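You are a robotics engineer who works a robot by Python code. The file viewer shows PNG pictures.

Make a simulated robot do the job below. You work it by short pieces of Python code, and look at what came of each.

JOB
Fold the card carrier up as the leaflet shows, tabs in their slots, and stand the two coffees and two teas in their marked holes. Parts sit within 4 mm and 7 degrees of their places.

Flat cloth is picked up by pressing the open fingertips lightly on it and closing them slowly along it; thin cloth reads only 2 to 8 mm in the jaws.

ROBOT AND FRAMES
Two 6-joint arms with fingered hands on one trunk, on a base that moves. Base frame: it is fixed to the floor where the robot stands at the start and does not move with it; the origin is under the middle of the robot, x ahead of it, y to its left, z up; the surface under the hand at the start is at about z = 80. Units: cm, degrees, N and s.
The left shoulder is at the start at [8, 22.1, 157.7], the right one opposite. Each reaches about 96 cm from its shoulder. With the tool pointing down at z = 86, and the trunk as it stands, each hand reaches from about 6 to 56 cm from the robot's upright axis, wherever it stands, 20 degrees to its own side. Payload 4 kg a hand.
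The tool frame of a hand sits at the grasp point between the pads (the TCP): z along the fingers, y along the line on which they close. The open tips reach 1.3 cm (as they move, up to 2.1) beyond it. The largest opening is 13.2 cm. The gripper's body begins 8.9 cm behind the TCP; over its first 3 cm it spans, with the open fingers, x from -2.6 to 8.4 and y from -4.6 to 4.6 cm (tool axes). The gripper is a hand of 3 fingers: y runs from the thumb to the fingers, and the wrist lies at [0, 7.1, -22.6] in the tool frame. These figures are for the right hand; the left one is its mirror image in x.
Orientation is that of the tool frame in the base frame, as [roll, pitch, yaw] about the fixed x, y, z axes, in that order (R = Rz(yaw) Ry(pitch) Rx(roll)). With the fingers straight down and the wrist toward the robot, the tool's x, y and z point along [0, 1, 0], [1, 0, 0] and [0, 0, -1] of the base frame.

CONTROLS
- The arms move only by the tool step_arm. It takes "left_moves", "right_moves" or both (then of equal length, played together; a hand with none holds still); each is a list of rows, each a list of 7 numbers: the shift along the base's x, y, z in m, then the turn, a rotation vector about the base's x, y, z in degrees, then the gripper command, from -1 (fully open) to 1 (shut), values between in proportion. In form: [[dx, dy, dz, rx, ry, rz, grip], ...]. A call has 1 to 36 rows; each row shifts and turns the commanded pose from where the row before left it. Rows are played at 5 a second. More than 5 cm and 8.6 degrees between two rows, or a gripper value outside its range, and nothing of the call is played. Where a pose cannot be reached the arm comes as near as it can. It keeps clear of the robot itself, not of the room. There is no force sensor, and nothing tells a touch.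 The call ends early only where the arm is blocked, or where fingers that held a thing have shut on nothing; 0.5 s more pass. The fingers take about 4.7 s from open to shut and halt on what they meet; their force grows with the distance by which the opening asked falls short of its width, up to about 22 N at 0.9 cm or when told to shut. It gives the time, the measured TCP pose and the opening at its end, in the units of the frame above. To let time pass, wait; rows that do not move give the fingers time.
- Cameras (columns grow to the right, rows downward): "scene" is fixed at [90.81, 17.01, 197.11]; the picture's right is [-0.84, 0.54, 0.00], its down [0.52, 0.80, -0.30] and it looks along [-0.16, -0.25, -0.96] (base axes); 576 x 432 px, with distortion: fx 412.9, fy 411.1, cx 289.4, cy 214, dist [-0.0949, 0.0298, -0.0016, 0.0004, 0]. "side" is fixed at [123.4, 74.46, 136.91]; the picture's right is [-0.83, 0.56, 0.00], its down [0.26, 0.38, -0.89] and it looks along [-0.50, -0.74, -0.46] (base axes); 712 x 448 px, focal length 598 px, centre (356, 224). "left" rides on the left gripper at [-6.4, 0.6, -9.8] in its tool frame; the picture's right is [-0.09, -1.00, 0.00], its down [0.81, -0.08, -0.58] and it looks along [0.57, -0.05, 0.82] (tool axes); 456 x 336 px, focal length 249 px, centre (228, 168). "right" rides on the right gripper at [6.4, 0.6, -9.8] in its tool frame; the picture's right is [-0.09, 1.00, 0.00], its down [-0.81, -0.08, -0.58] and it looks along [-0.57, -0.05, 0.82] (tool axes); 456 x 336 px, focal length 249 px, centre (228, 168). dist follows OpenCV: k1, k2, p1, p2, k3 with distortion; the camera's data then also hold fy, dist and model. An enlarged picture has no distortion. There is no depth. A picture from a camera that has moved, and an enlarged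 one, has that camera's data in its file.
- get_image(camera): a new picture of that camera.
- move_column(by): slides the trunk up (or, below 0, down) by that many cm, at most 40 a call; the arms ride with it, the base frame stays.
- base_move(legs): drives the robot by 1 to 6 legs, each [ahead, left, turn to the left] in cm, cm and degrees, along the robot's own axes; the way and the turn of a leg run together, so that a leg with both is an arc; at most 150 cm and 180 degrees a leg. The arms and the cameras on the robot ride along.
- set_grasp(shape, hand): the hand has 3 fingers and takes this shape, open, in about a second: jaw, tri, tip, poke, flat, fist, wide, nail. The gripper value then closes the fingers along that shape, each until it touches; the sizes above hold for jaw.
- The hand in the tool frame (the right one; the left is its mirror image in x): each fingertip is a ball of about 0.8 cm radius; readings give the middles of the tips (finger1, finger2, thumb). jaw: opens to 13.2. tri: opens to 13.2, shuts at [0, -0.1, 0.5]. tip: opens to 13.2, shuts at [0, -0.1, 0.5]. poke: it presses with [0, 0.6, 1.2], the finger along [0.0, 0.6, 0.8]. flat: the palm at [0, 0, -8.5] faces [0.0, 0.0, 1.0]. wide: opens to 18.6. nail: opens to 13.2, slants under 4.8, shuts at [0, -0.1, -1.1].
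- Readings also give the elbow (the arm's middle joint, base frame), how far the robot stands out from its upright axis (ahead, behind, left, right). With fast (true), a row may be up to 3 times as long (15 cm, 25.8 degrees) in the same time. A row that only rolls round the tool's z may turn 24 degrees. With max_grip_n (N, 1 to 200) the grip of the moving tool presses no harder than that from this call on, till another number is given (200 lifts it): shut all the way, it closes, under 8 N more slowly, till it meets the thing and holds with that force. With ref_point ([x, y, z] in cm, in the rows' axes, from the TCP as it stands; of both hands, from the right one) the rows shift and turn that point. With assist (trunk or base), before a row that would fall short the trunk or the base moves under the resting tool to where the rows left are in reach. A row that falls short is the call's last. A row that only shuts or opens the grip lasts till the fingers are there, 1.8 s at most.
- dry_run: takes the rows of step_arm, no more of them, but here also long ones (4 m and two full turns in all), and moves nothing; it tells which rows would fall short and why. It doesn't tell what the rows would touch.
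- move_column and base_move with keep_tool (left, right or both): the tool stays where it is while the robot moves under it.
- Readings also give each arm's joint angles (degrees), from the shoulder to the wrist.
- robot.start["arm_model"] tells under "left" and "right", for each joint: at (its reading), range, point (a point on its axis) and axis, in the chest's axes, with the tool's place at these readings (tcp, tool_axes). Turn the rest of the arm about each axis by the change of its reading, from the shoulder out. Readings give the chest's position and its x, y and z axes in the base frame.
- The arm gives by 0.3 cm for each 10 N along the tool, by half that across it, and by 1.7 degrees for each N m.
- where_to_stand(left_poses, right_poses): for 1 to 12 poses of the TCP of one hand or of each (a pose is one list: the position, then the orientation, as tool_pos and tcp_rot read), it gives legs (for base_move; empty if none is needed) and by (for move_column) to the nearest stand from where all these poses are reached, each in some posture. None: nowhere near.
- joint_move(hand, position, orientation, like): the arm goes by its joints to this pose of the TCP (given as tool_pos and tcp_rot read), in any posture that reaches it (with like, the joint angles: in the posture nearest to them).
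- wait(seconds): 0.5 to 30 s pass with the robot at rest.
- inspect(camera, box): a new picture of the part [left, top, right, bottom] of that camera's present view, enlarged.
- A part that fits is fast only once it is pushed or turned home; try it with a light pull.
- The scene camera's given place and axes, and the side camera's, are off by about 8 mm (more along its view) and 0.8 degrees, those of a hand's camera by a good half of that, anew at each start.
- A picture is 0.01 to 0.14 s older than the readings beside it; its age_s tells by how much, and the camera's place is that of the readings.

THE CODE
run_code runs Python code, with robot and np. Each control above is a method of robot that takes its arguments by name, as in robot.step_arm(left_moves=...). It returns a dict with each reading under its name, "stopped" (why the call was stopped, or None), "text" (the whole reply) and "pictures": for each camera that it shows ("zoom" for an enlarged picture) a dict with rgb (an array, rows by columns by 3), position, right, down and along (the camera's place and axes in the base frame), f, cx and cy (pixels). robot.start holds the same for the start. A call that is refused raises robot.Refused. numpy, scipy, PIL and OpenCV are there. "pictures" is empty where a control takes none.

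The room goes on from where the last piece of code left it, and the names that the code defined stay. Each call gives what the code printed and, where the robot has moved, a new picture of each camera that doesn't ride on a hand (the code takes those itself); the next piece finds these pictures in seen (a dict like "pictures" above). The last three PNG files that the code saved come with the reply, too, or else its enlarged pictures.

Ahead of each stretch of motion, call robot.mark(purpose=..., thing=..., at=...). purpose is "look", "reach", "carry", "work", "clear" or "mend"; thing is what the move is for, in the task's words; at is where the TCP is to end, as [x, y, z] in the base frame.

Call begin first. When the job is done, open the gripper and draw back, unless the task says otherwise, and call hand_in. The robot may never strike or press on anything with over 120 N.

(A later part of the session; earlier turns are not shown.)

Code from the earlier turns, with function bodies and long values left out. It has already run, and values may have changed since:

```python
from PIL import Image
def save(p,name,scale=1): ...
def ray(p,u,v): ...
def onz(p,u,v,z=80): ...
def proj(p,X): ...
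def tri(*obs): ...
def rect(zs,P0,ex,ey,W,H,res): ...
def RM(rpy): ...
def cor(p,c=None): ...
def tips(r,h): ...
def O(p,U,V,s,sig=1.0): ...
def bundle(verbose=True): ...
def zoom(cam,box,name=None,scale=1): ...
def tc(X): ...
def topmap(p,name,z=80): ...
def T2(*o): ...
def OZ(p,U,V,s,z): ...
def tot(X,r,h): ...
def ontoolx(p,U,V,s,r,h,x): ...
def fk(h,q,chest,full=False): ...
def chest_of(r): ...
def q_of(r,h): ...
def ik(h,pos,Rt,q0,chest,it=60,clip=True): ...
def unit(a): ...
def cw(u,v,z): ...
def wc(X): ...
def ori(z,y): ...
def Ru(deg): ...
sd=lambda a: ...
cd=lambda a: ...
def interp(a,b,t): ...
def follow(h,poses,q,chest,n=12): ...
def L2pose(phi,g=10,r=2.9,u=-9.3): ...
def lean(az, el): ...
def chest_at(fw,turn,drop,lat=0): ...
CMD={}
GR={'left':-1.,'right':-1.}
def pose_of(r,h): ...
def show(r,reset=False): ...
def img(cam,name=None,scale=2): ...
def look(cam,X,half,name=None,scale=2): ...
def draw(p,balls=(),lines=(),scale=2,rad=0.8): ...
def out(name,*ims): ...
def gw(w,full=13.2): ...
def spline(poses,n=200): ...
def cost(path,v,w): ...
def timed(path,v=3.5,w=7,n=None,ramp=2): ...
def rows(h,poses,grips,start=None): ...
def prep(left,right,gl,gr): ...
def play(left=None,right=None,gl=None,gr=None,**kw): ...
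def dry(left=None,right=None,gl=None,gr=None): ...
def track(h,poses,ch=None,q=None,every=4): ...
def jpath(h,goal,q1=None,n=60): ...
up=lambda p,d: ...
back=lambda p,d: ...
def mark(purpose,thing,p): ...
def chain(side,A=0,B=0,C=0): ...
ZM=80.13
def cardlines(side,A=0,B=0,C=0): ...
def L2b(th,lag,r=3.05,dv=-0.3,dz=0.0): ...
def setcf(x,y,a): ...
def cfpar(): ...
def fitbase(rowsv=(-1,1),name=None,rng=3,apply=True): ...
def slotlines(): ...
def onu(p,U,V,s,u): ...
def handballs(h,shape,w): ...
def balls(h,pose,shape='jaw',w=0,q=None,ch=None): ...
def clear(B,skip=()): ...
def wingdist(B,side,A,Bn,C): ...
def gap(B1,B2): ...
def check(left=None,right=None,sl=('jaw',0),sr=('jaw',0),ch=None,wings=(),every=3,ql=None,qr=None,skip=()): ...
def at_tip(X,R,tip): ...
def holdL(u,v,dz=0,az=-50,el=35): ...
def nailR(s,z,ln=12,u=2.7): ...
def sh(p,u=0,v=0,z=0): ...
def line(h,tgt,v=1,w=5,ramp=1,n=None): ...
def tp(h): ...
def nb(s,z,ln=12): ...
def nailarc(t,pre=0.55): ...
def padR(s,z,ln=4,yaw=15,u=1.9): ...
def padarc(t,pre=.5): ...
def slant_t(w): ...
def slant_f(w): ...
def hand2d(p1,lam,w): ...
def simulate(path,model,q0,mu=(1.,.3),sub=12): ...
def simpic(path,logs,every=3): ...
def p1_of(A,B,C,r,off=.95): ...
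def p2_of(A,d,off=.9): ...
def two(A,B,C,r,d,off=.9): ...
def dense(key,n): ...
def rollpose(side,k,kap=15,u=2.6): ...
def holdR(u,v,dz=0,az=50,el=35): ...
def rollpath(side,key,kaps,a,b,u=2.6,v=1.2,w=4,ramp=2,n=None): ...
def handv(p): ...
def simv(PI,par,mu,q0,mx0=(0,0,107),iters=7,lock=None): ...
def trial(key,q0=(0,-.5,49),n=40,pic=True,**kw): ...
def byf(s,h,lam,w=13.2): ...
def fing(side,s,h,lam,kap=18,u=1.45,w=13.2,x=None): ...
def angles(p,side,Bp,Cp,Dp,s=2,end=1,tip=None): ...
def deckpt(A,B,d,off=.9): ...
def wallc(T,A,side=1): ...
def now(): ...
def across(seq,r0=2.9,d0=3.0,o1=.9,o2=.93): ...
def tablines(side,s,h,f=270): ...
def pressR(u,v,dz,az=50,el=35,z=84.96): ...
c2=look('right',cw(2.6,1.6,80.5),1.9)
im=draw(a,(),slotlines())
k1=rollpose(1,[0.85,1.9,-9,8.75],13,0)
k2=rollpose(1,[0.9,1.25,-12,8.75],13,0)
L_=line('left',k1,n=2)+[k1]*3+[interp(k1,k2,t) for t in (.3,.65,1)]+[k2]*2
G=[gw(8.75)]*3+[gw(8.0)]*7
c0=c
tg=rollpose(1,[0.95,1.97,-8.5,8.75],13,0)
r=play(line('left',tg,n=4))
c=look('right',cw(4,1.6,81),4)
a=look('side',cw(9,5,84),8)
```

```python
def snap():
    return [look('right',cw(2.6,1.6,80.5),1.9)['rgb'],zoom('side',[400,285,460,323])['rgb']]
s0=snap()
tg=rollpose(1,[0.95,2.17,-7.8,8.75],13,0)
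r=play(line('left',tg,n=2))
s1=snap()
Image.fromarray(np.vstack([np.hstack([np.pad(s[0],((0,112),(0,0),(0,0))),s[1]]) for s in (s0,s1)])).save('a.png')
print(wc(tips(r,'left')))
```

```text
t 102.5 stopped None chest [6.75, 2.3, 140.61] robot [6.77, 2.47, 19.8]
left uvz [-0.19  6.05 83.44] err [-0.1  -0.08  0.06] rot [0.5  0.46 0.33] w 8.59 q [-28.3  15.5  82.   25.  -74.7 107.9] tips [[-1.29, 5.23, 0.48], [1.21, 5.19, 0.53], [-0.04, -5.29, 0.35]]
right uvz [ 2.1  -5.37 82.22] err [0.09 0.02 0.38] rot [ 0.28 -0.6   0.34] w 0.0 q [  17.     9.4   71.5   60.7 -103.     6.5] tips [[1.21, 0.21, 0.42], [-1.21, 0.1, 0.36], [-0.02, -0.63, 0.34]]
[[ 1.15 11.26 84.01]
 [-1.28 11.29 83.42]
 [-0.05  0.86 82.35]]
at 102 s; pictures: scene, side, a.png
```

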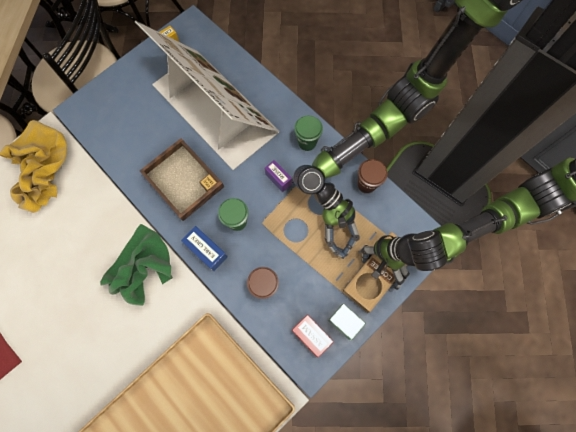

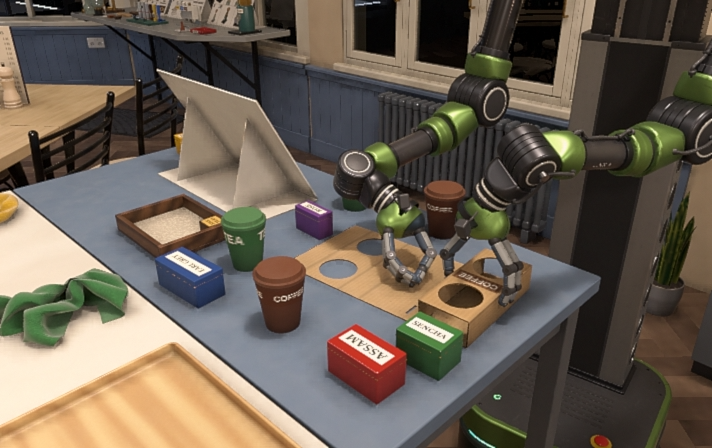

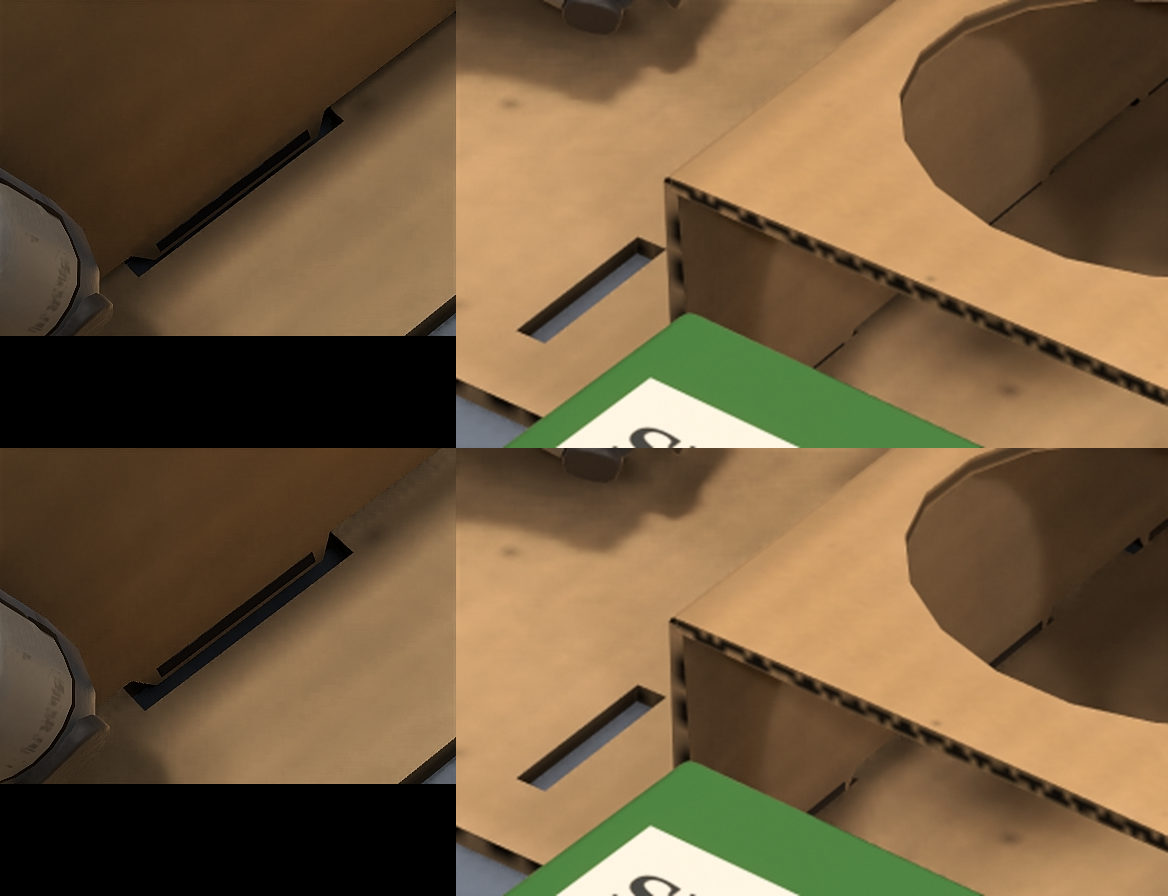

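```python
def aboutA(pose,side,deg):
    # unfold by deg about crease A
    Rm=Ru(-side*deg); c_=cw(0,side*10.6,ZM); return (c_+Rm@(pose[0]-c_),Rm@pose[1])
home=rollpose(1,[0.85,1.88,-8.8,8.85],13,0)
top=aboutA(home,1,17); near=aboutA(home,1,3.5)
print(wc(top[0]),wc(near[0]))
mark('mend','card carrier, left tabs',near)
L_=[CMD['left']]*2+timed(spline([CMD['left'],aboutA(home,1,9),top]),v=.7,w=4)+timed(spline([top,aboutA(home,1,10),near]),v=.7,w=4)
r=play(L_,gl=gw(8.85))
s1=snap(); s2=snap()
Image.fromarray(np.vstack([np.hstack([np.pad(s[0],((0,112),(0,0),(0,0))),s[1]]) for s in (s1,s2)])).save('a.png')
c=look('right',cw(4,1.6,81),4); out('b.png',draw(c,(),tablines(1,1.49,.45,266),2))
```

```text
[-0.09  7.15 84.39] [-0.09  6.25 83.46]
t 106.3 stopped None chest [6.67, 2.3, 140.62] robot [6.77, 2.47, 19.8]
left uvz [-0.2   6.32 83.57] err [-0.11  0.07  0.11] rot [0.06 0.14 0.16] w 8.85 q [-26.7  14.4  83.3  28.3 -74.1 106.1] tips [[-1.15, 5.54, 0.51], [1.14, 5.37, 0.51], [-0.04, -5.29, 0.35]]
right uvz [ 2.07 -5.4  82.24] err [ 0.06 -0.02  0.4 ] rot [ 0.28 -0.6   0.24] w 0.0 q [  17.1    9.4   71.4   60.6 -103.     6.5] tips [[1.21, 0.21, 0.42], [-1.21, 0.1, 0.36], [-0.02, -0.63, 0.34]]
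at 106 s; pictures: scene, side, a.png, b.png
```

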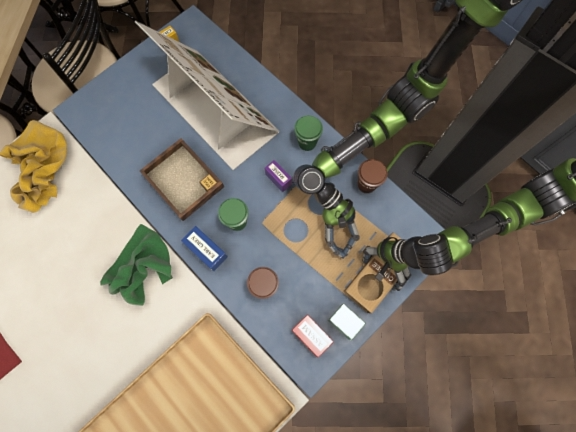

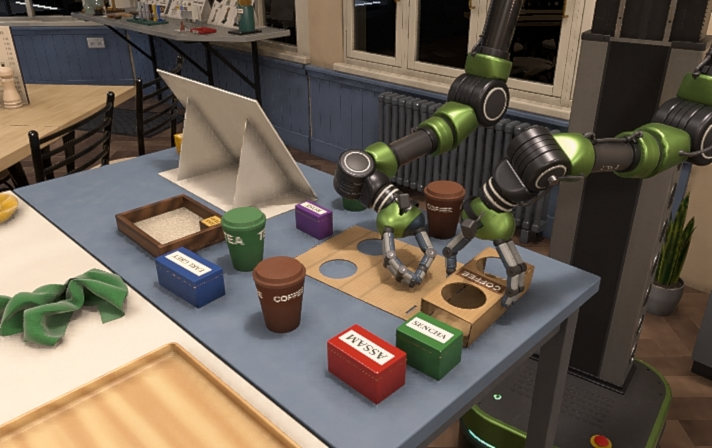

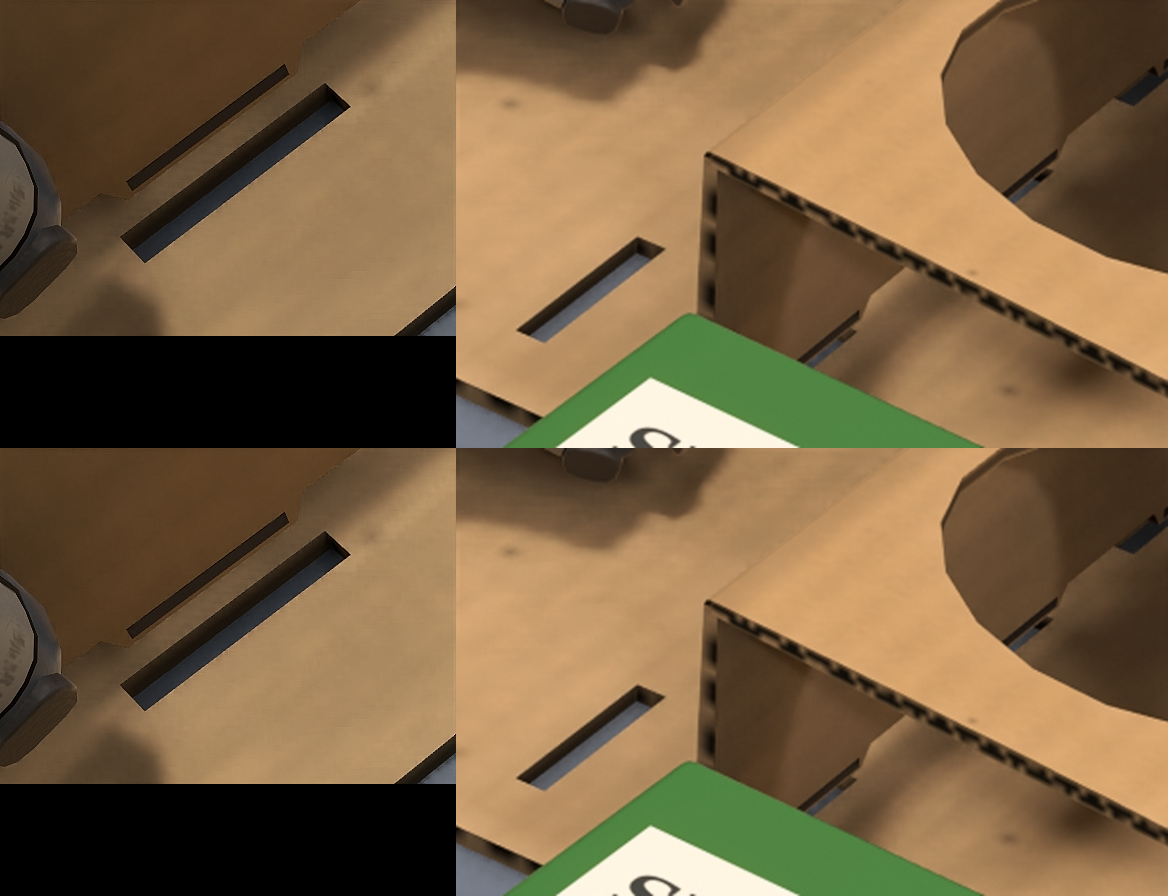

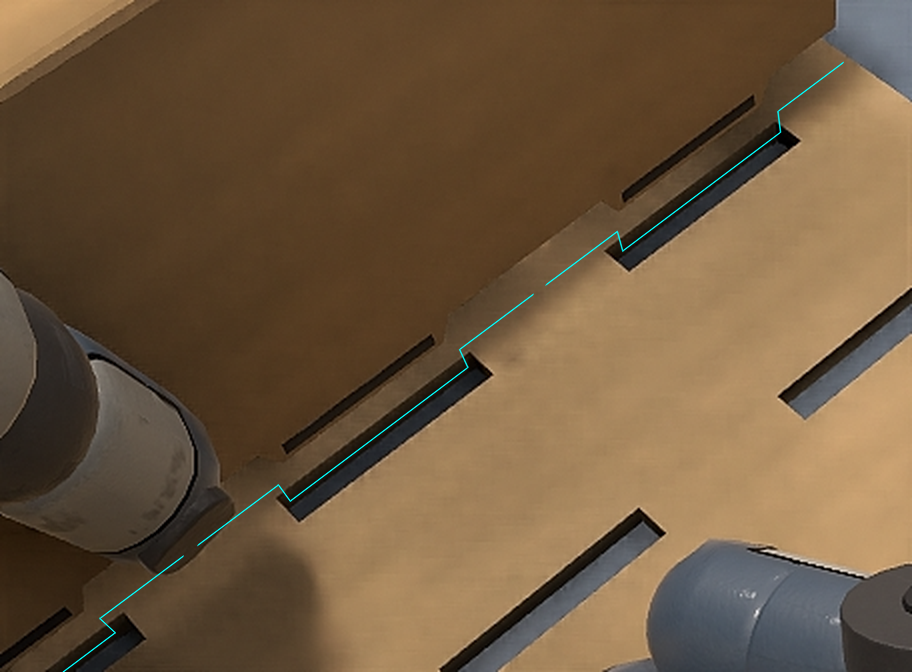

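```python
tg=rollpose(1,[0.58,1.7,-9.5,8.85],13,0)
mid=rollpose(1,[0.62,2.05,-7.6,8.85],13,0)
mark('work','card carrier, left tabs',tg)
r=play([interp(CMD['left'],mid,.45),mid,interp(mid,tg,.6),tg])
s1=snap(); s2=snap()
def two_snaps(*S): Image.fromarray(np.vstack([np.hstack([np.pad(s[0],((0,112),(0,0),(0,0))),s[1]]) for s in S])).save('a.png')
two_snaps(s1,s2)
```

```text
t 107.7 stopped None chest [6.67, 2.31, 140.62] robot [6.77, 2.47, 19.8]
left uvz [-0.35  5.76 83.29] err [-0.27 -0.01  0.22] rot [-0.14  0.12  0.17] w 8.96 q [-29.1  15.9  81.3  23.7 -74.3 108.4] tips [[-1.15, 5.54, 0.51], [1.24, 5.35, 0.53], [-0.04, -5.29, 0.35]]
right uvz [ 2.07 -5.4  82.24] err [ 0.06 -0.02  0.4 ] rot [ 0.16 -0.43  0.22] w 0.0 q [  17.1    9.4   71.4   60.6 -103.     6.5] tips [[1.21, 0.21, 0.42], [-1.21, 0.1, 0.36], [-0.02, -0.63, 0.34]]
at 108 s; pictures: scene, side, a.png
```

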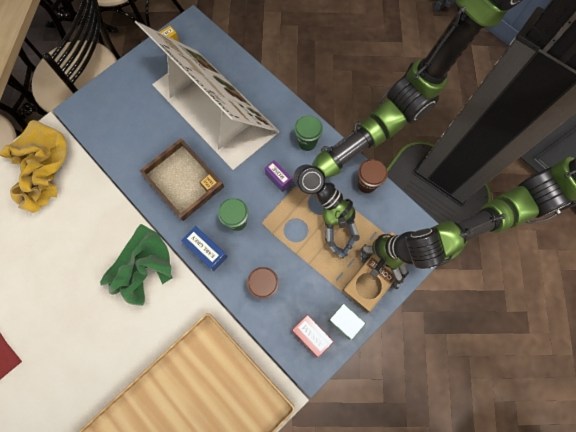

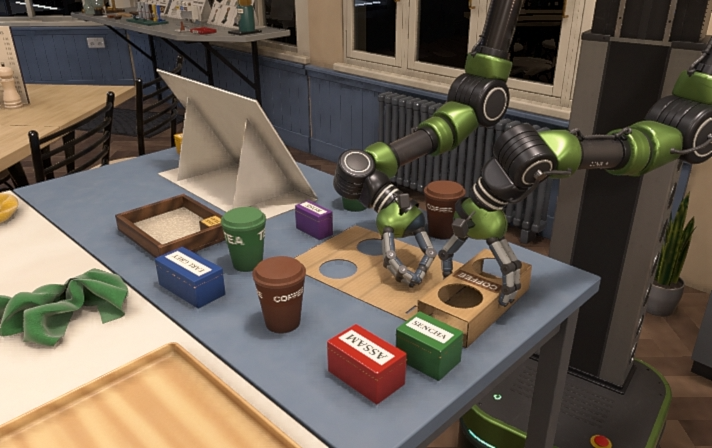

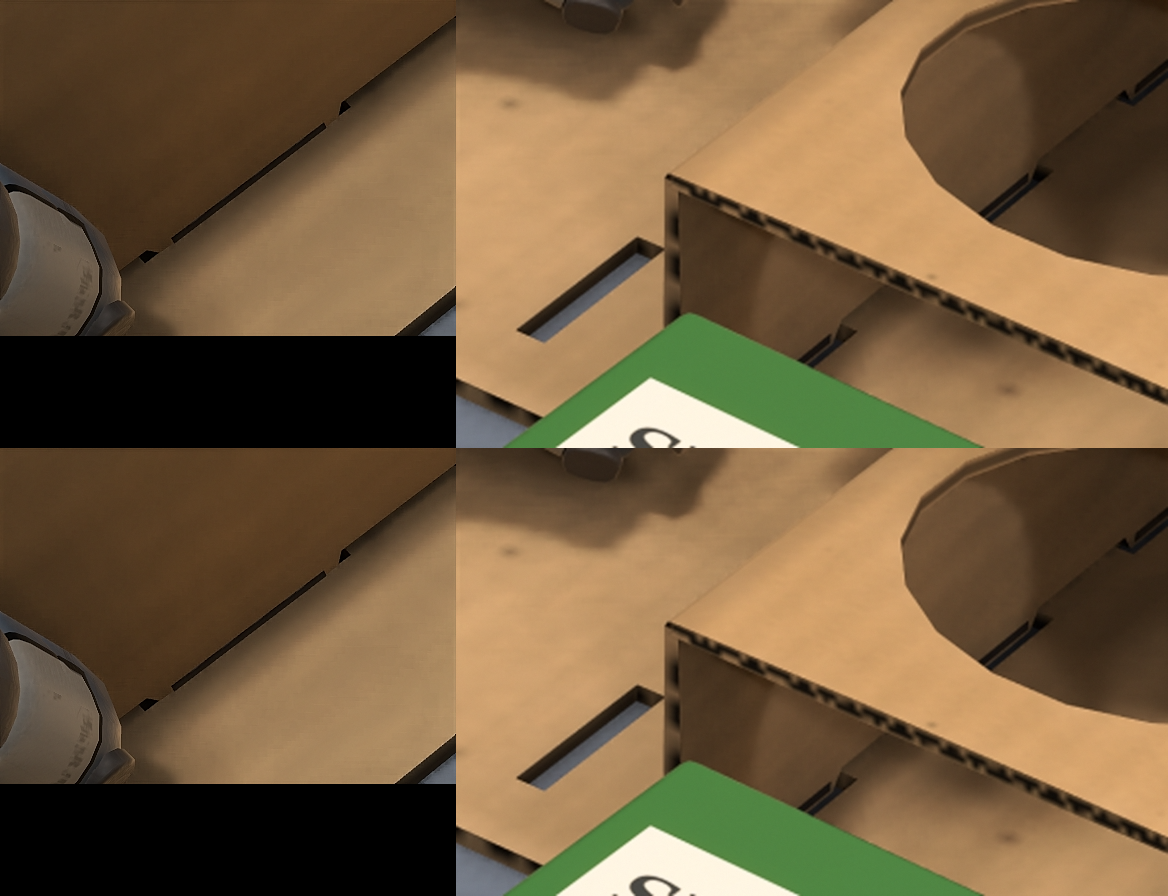

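```python
k2=rollpose(1,[0.68,1.05,-11.5,8.85],13,0)
mark('work','card carrier, left tabs',k2)
r=play(line('left',k2,n=4)+[k2]*2,gl=gw(8.5))
s0=snap()
tg=rollpose(1,[0.7,1.85,-8.5,8.85],13,0)
mark('work','card carrier, left tabs (light pull)',tg)
r=play(line('left',tg,n=4))
s1=snap(); two_snaps(s0,s1)
```

```text
t 109.1 stopped None chest [6.65, 2.42, 140.74] robot [6.77, 2.47, 19.8]
left uvz [-0.11  5.65 83.04] err [-0.03 -0.17  0.44] rot [-0.48  0.15  0.35] w 8.86 q [-29.8  16.6  80.   21.9 -74.3 109.1] tips [[-1.15, 5.54, 0.51], [1.24, 5.35, 0.53], [-0.03, -5.19, 0.37]]
right uvz [ 2.05 -5.4  82.25] err [ 0.03 -0.01  0.41] rot [ 0.39 -0.62  0.12] w 0.0 q [  17.1    9.5   71.2   60.6 -102.9    6.4] tips [[1.21, 0.21, 0.42], [-1.21, 0.1, 0.36], [-0.02, -0.63, 0.34]]
t 110.5 stopped None chest [6.73, 2.35, 140.75] robot [6.78, 2.47, 19.8]
left uvz [-0.27  5.83 83.28] err [-0.18 -0.08  0.15] rot [0.29 0.45 0.24] w 8.96 q [-28.7  15.8  81.4  24.5 -74.4 108.1] tips [[-1.23, 5.31, 0.56], [1.17, 5.27, 0.48], [-0.03, -5.35, 0.41]]
right uvz [ 2.08 -5.41 82.24] err [ 0.07 -0.02  0.4 ] rot [ 0.28 -0.45  0.2 ] w 0.0 q [  17.1    9.4   71.4   60.6 -103.     6.5] tips [[1.21, 0.21, 0.42], [-1.21, 0.1, 0.36], [-0.02, -0.63, 0.34]]
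at 111 s; pictures: scene, side, a.png
```

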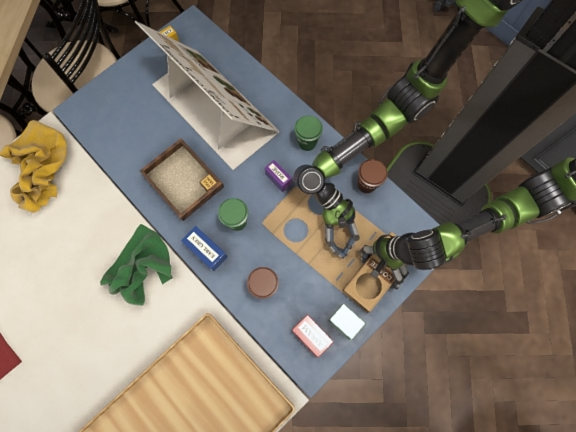

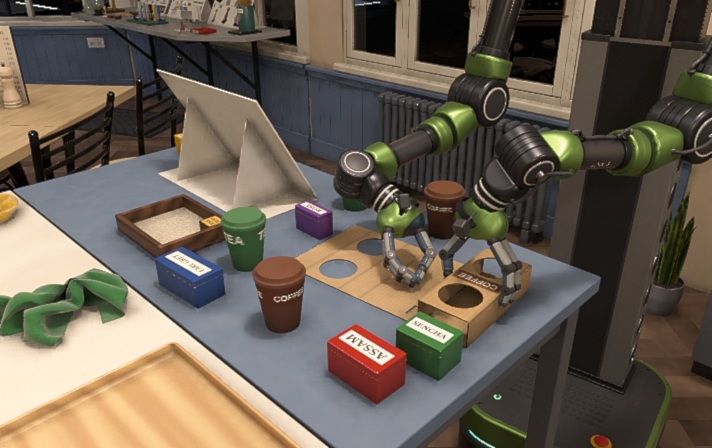

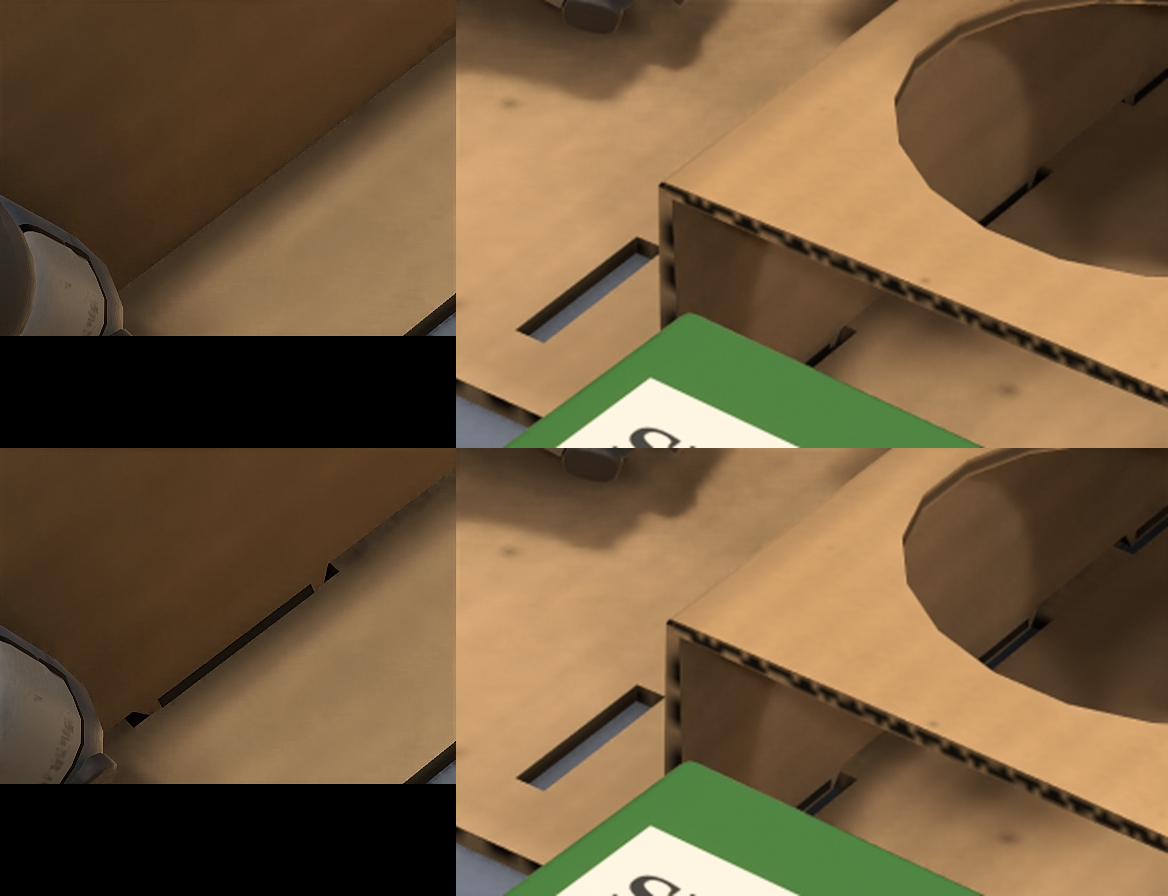

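```python
seat=rollpose(1,[0.75,1.45,-10,8.85],13,0)
pr=lambda dz:pressR(-8.3,2.25,dz,45,42)
RP=timed(spline([CMD['right'],holdR(1.3,-5.8,1.5,50,36),holdR(-4.5,-3.5,5,47,40),pressR(-8,1.2,1.5,45,42),pr(.4)]),v=1.6,w=5)
LP=line('left',seat,n=2)+[seat]*(len(RP)-2)
check(LP,RP,sl=('jaw',8.9),wings=[(1,90,90,90)],every=1);
```

```text
0 l [-0.1  5.9 83. ] q[-28  17  79  24 -74 107] e0.0 sencha 11.5 low 80.9 w1 -0.4 | r [ 1.9 -5.4 82.3] q[  17   10   71   60 -103    7] e0.0 cofN 5.4 low 80.3 w1 5.2 |  gap 3.0
1 l [-0.1  5.9 82.9] q[-29  17  79  24 -74 107] e0.0 sencha 11.4 low 80.7 w1 -0.4 | r [ 1.5 -5.3 83.3] q[  17    9   74   60 -104   10] e0.0 cofN 5.8 low 81.2 w1 5.1 |  gap 2.5
2 l [-0.1  5.9 82.9] q[-29  17  79  24 -74 107] e0.0 sencha 11.4 low 80.7 w1 -0.4 | r [ 0.5 -5.  84.5] q[  16    7   79   61 -105   13] e0.0 cofN 5.7 low 82.4 w1 4.8 |  gap 2.0
3 l [-0.1  5.9 82.9] q[-29  17  79  24 -74 107] e0.0 sencha 11.4 low 80.7 w1 -0.4 | r [-0.7 -4.7 85.3] q[  16    4   84   61 -105   16] e0.0 cofN 5.0 low 83.3 w1 4.5 |  gap 1.3
4 l [-0.1  5.9 82.9] q[-29  17  79  24 -74 107] e0.0 sencha 11.4 low 80.7 w1 -0.4 | r [-1.9 -4.2 86.1] q[  15    2   89   61 -105   19] e0.0 cofN 4.0 low 84.0 w1 4.1 |  gap 1.0
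5 l [-0.1  5.9 82.9] q[-29  17  79  24 -74 107] e0.0 sencha 11.4 low 80.7 w1 -0.4 | r [-3.2 -3.6 86.7] q[  14   -1   93   61 -105   22] e0.0 cofN 3.3 low 84.7 w1 3.7 |  gap 0.9
6 l [-0.1  5.9 82.9] q[-29  17  79  24 -74 107] e0.0 sencha 11.4 low 80.7 w1 -0.4 | r [-4.5 -2.9 87.2] q[  13   -3   97   61 -105   25] e0.0 cofN 2.9 low 85.2 w1 3.3 |  gap 1.1
7 l [-0.1  5.9 82.9] q[-29  17  79  24 -74 107] e0.0 sencha 11.4 low 80.7 w1 -0.4 | r [-5.6 -1.9 87.7] q[  12   -5  100   60 -103   27] e0.0 cofN 3.1 low 85.7 w1 2.7 |  gap 1.2
8 l [-0.1  5.9 82.9] q[-29  17  79  24 -74 107] e0.0 sencha 11.4 low 80.7 w1 -0.4 | r [-6.5 -0.7 88. ] q[  10   -7  103   60 -102   30] e0.0 cofN 3.5 low 86.0 w1 2.3 |  gap 1.6
9 l [-0.1  5.9 82.9] q[-29  17  79  24 -74 107] e0.0 sencha 11.4 low 80.7 w1 -0.4 | r [-7.3  0.5 88.3] q[   7   -9  105   60 -100   32] e0.0 cofN 4.3 low 86.3 w1 2.1 |  gap 1.9
10 l [-0.1  5.9 82.9] q[-29  17  79  24 -74 107] e0.0 sencha 11.4 low 80.7 w1 -0.4 | r [-8.   1.9 88.4] q[  5 -10 107  60 -98  34] e0.0 cofN 5.1 low 86.4 w1 1.5 |  gap 1.5
11 l [-0.1  5.9 82.9] q[-29  17  79  24 -74 107] e0.0 sencha 11.4 low 80.7 w1 -0.4 | r [-8.2  2.6 87.8] q[  4 -10 106  59 -96  33] e0.0 cofN 5.2 low 85.7 w1 0.8 |  gap 1.7
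12 l [-0.1  5.9 82.9] q[-29  17  79  24 -74 107] e0.0 sencha 11.4 low 80.7 w1 -0.4 | r [-8.3  2.9 87.3] q[  3 -10 105  59 -95  33] e0.0 cofN 5.1 low 85.3 w1 0.4 |  gap 1.9
max dq 5
at 111 s; pictures: none, as the robot has not moved
```

```python
RP=timed(spline([CMD['right'],holdR(1.2,-6.1,1.5,50,36),holdR(-4.5,-4.1,4.9,47,40),pressR(-8.2,1.0,1.3,45,42),pr(.4)]),v=1.7,w=5)
LP=line('left',seat,n=2)+[seat]*(len(RP)-2)
mark('reach','card carrier, left tabs',pr(0))
r=play(LP,RP)
s0=snap()
mark('work','card carrier, left tabs',pr(-.7))
r=play(None,[pr(.1),pr(-.2),pr(-.5),pr(-.72),pr(-.72),pr(-.72)])
s1=snap(); two_snaps(s0,s1)
print(wc(tips(r,'right')))
b=look('scene',cw(-3,3,85),13,'b.png')
```

```text
t 113.6 stopped None chest [6.76, 2.34, 140.75] robot [6.77, 2.47, 19.8]
left uvz [-0.06  5.75 83.18] err [ 0.03 -0.18  0.31] rot [-0.05  0.2   0.1 ] w 8.95 q [-29.2  16.3  80.7  23.2 -74.4 108.4] tips [[-1.21, 5.38, 0.62], [1.19, 5.44, 0.53], [-0.03, -5.35, 0.41]]
right uvz [-8.58  2.88 87.35] err [-0.3  -0.03  0.01] rot [-0.   -0.    0.02] w 0.0 q [  3.  -11.1 106.3  59.3 -95.2  33. ] tips [[1.22, 0.29, 0.49], [-1.14, 0.24, 0.41], [0.02, -0.56, 0.41]]
t 115.1 stopped None chest [6.65, 2.33, 140.82] robot [6.78, 2.47, 19.8]
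left uvz [-0.09  5.82 83.13] err [-0.   -0.11  0.26] rot [0.35 0.29 0.29] w 8.95 q [-29.3  16.4  80.3  22.9 -74.3 108.5] tips [[-1.21, 5.38, 0.62], [1.22, 5.35, 0.46], [-0.03, -5.35, 0.41]]
right uvz [-8.16  2.95 86.88] err [0.12 0.04 0.66] rot [ 0.28 -0.56 -0.  ] w 0.0 q [  3.2 -10.9 105.1  59.5 -94.5  31.5] tips [[1.22, 0.29, 0.49], [-1.13, 0.13, 0.27], [0.01, -0.64, 0.28]]
[[-7.12  3.57 87.47]
 [-8.45  2.47 85.85]
 [-8.45  3.55 86.7 ]]
at 115 s; pictures: scene, side, a.png, b.png
```

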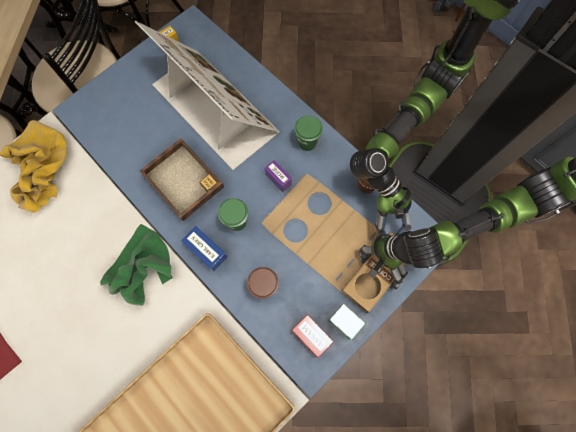

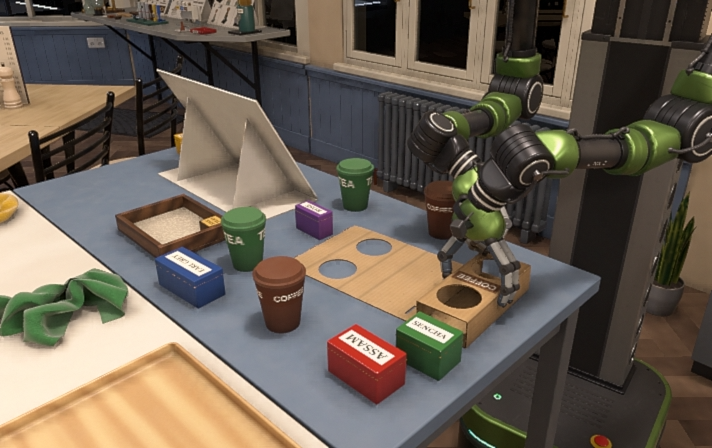

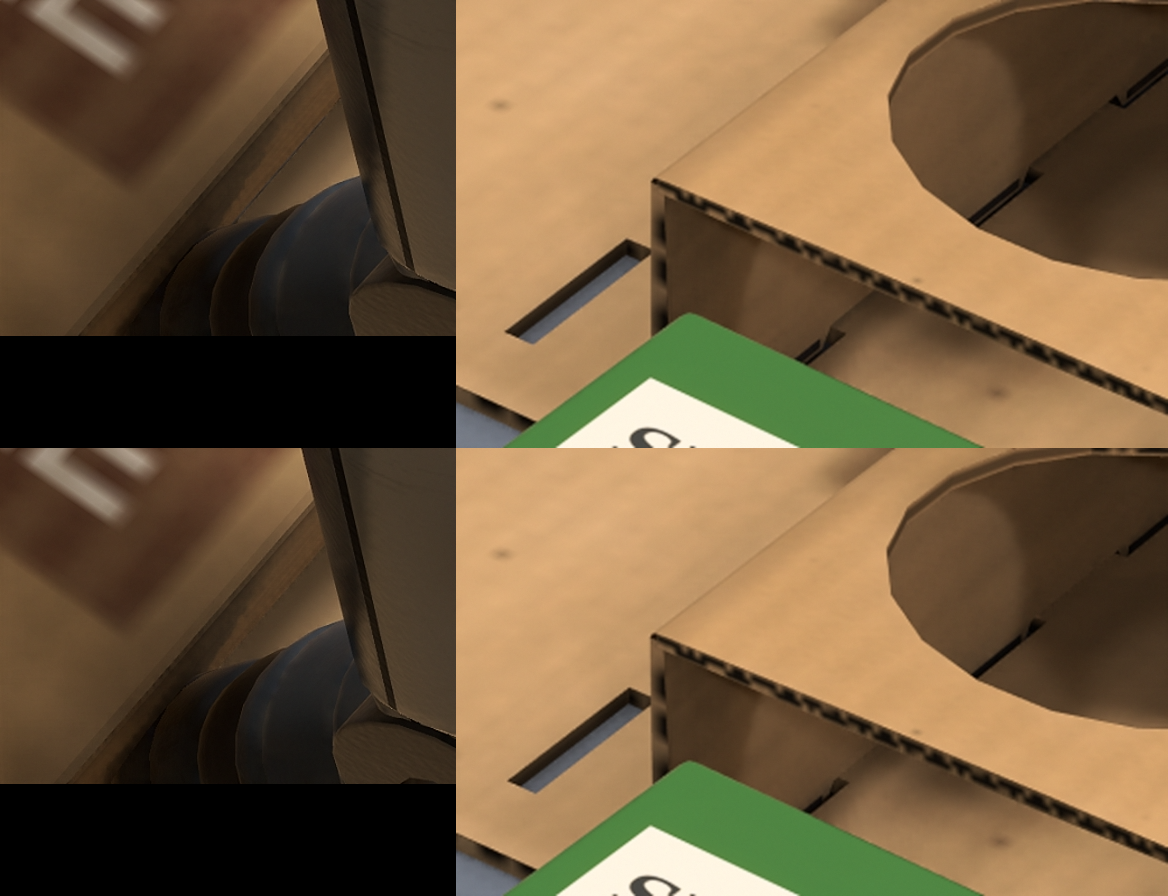

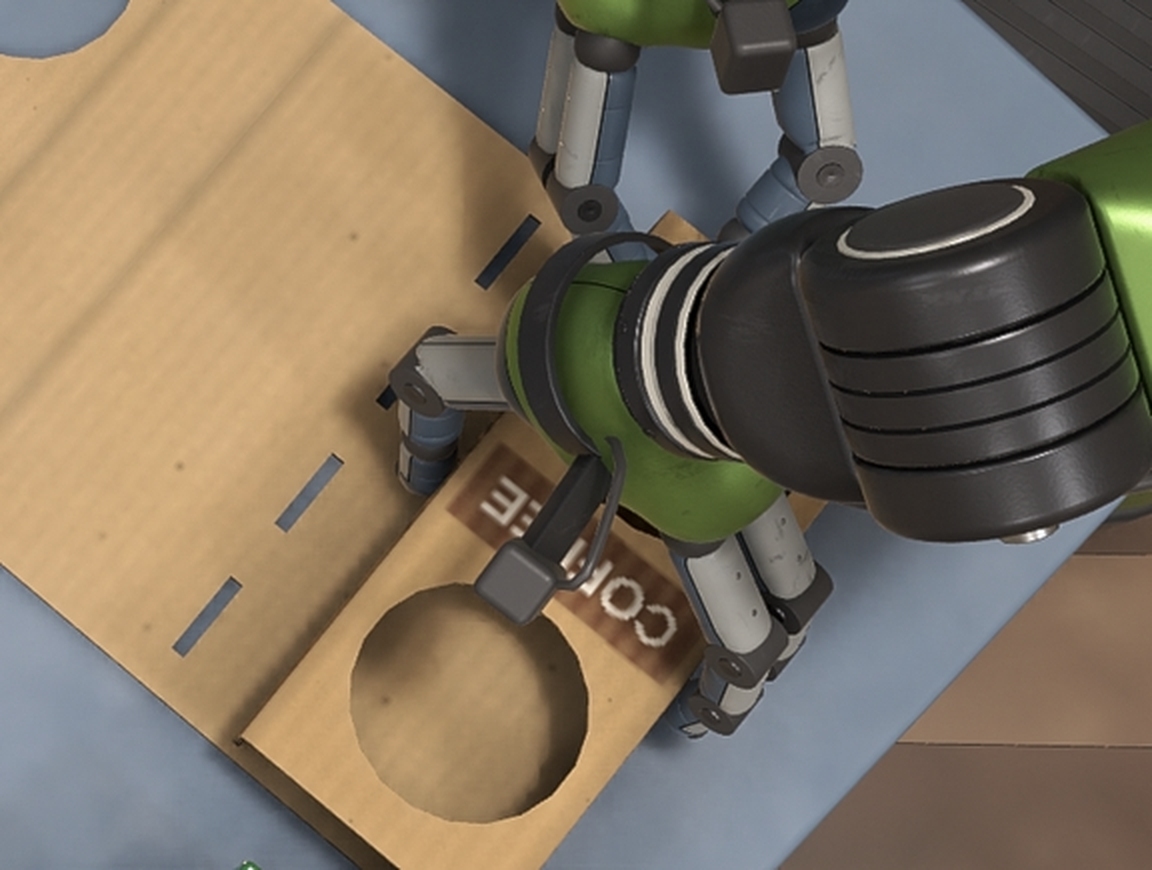

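```python
tg=rollpose(1,[0.72,1.85,-8.5,8.85],13,0)
mark('work','card carrier, left tabs (light pull)',tg)
r=play([seat]+line('left',tg,n=3),line('right',pr(.5),n=4))
s2=snap(); two_snaps(s1,s2)
```

```text
t 116.9 stopped None chest [6.81, 2.44, 140.77] robot [6.77, 2.47, 19.8]
left uvz [-0.18  5.95 83.28] err [-0.1   0.02  0.15] rot [0.48 0.44 0.28] w 8.95 q [-28.6  15.8  81.4  24.3 -74.6 108.1] tips [[-1.21, 5.38, 0.62], [1.22, 5.35, 0.46], [-0.03, -5.35, 0.41]]
right uvz [-8.42  3.13 87.42] err [-0.14  0.22 -0.02] rot [-0.07  0.07  0.02] w 0.0 q [  3.  -11.1 106.4  59.4 -95.3  33.1] tips [[1.22, 0.29, 0.49], [-1.22, 0.14, 0.49], [0.04, -0.61, 0.33]]
at 117 s; pictures: scene, side, a.png
```

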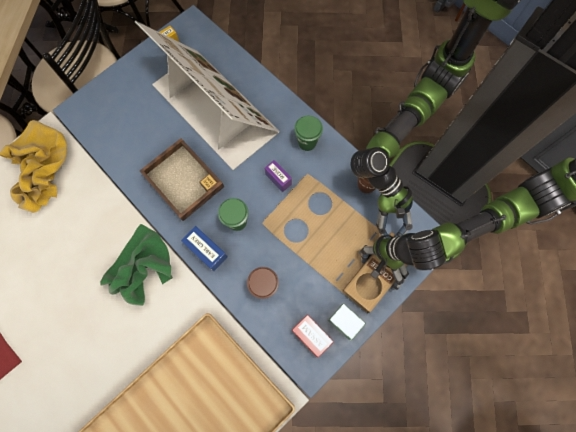

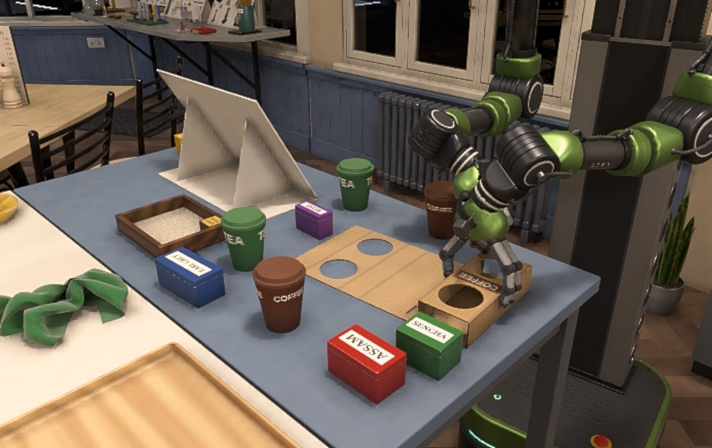

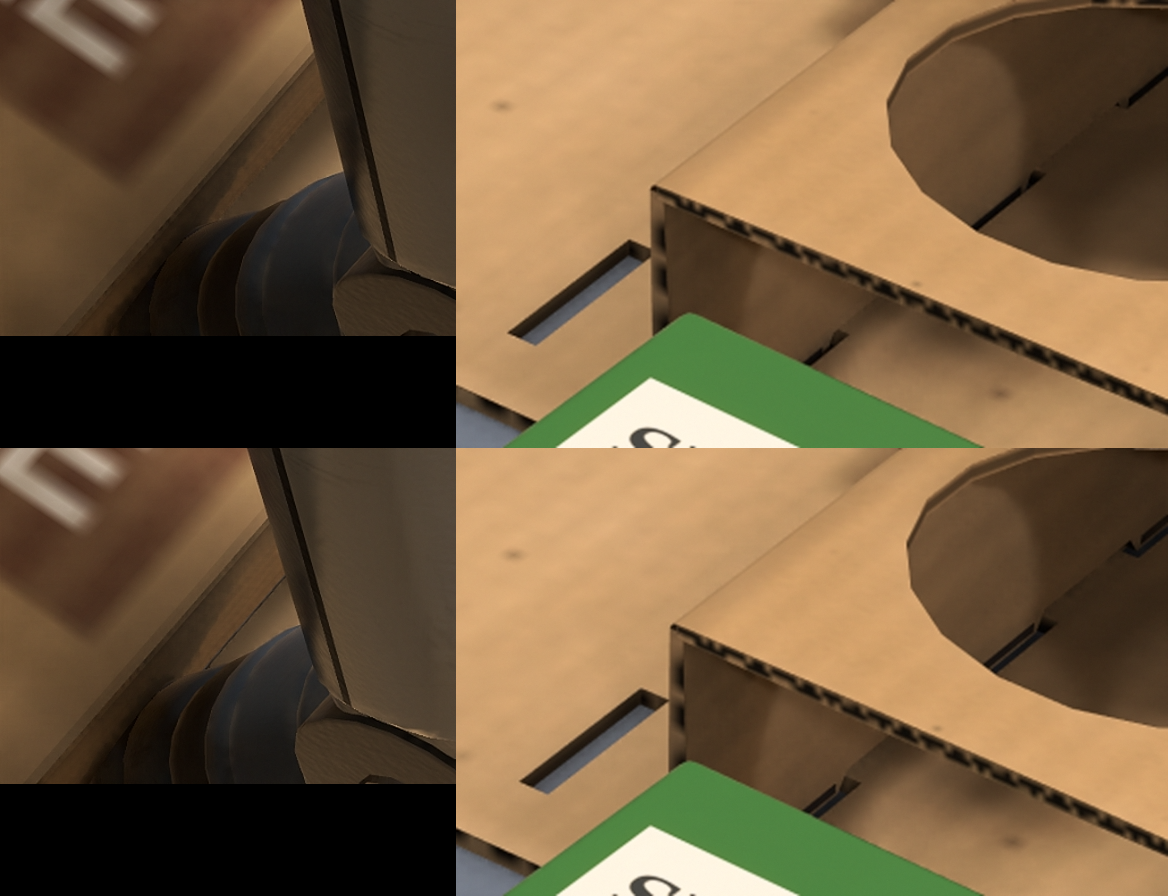

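```python
mark('work','card carrier, left tabs',pr(-.5))
r=play(line('left',seat,n=3)+[seat]*5,line('right',pr(-.5),n=4)+[pr(-.5)]*4,gl=[GR['left']]*3+[gw(10.3)]*5)
s0=snap()
r=play(None,line('right',pr(.22),n=3))
s1=snap(); two_snaps(s0,s1)
a=look('side',cw(5,5,85),9); out('b.png',draw(a,(),cardlines(1,90,90,90)))
c=img('right','c.png',2)
```

```text
t 118.7 stopped None chest [6.78, 2.32, 140.71] robot [6.78, 2.47, 19.8]
left uvz [-0.08  5.99 82.95] err [0.01 0.06 0.08] rot [0.05 0.1  0.23] w 10.1 q [-29.1  16.2  80.2  23.1 -74.  108.3] tips [[-1.17, 5.93, 0.52], [1.23, 5.94, 0.49], [0.03, -6.08, 0.47]]
right uvz [-8.11  2.95 86.93] err [0.16 0.04 0.49] rot [ 0.05 -0.52  0.05] w 0.0 q [  3.2 -10.9 105.2  59.4 -94.7  31.7] tips [[1.22, 0.29, 0.49], [-1.27, 0.16, 0.25], [0.02, -0.64, 0.35]]
t 119.7 stopped None chest [6.76, 2.39, 140.56] robot [6.77, 2.47, 19.8]
left uvz [-0.05  5.98 82.96] err [0.03 0.05 0.09] rot [0.05 0.2  0.33] w 10.1 q [-29.2  16.1  80.5  23.  -74.1 108.3] tips [[-1.17, 5.93, 0.52], [1.23, 5.94, 0.49], [0.03, -6.08, 0.47]]
right uvz [-8.3   2.97 87.2 ] err [-0.02  0.06  0.04] rot [-0.07  0.07  0.02] w 0.0 q [  3.1 -11.  105.8  59.3 -95.1  32.6] tips [[1.22, 0.29, 0.49], [-1.17, 0.16, 0.41], [0.02, -0.64, 0.35]]
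at 120 s; pictures: scene, side, a.png, b.png, c.png
```

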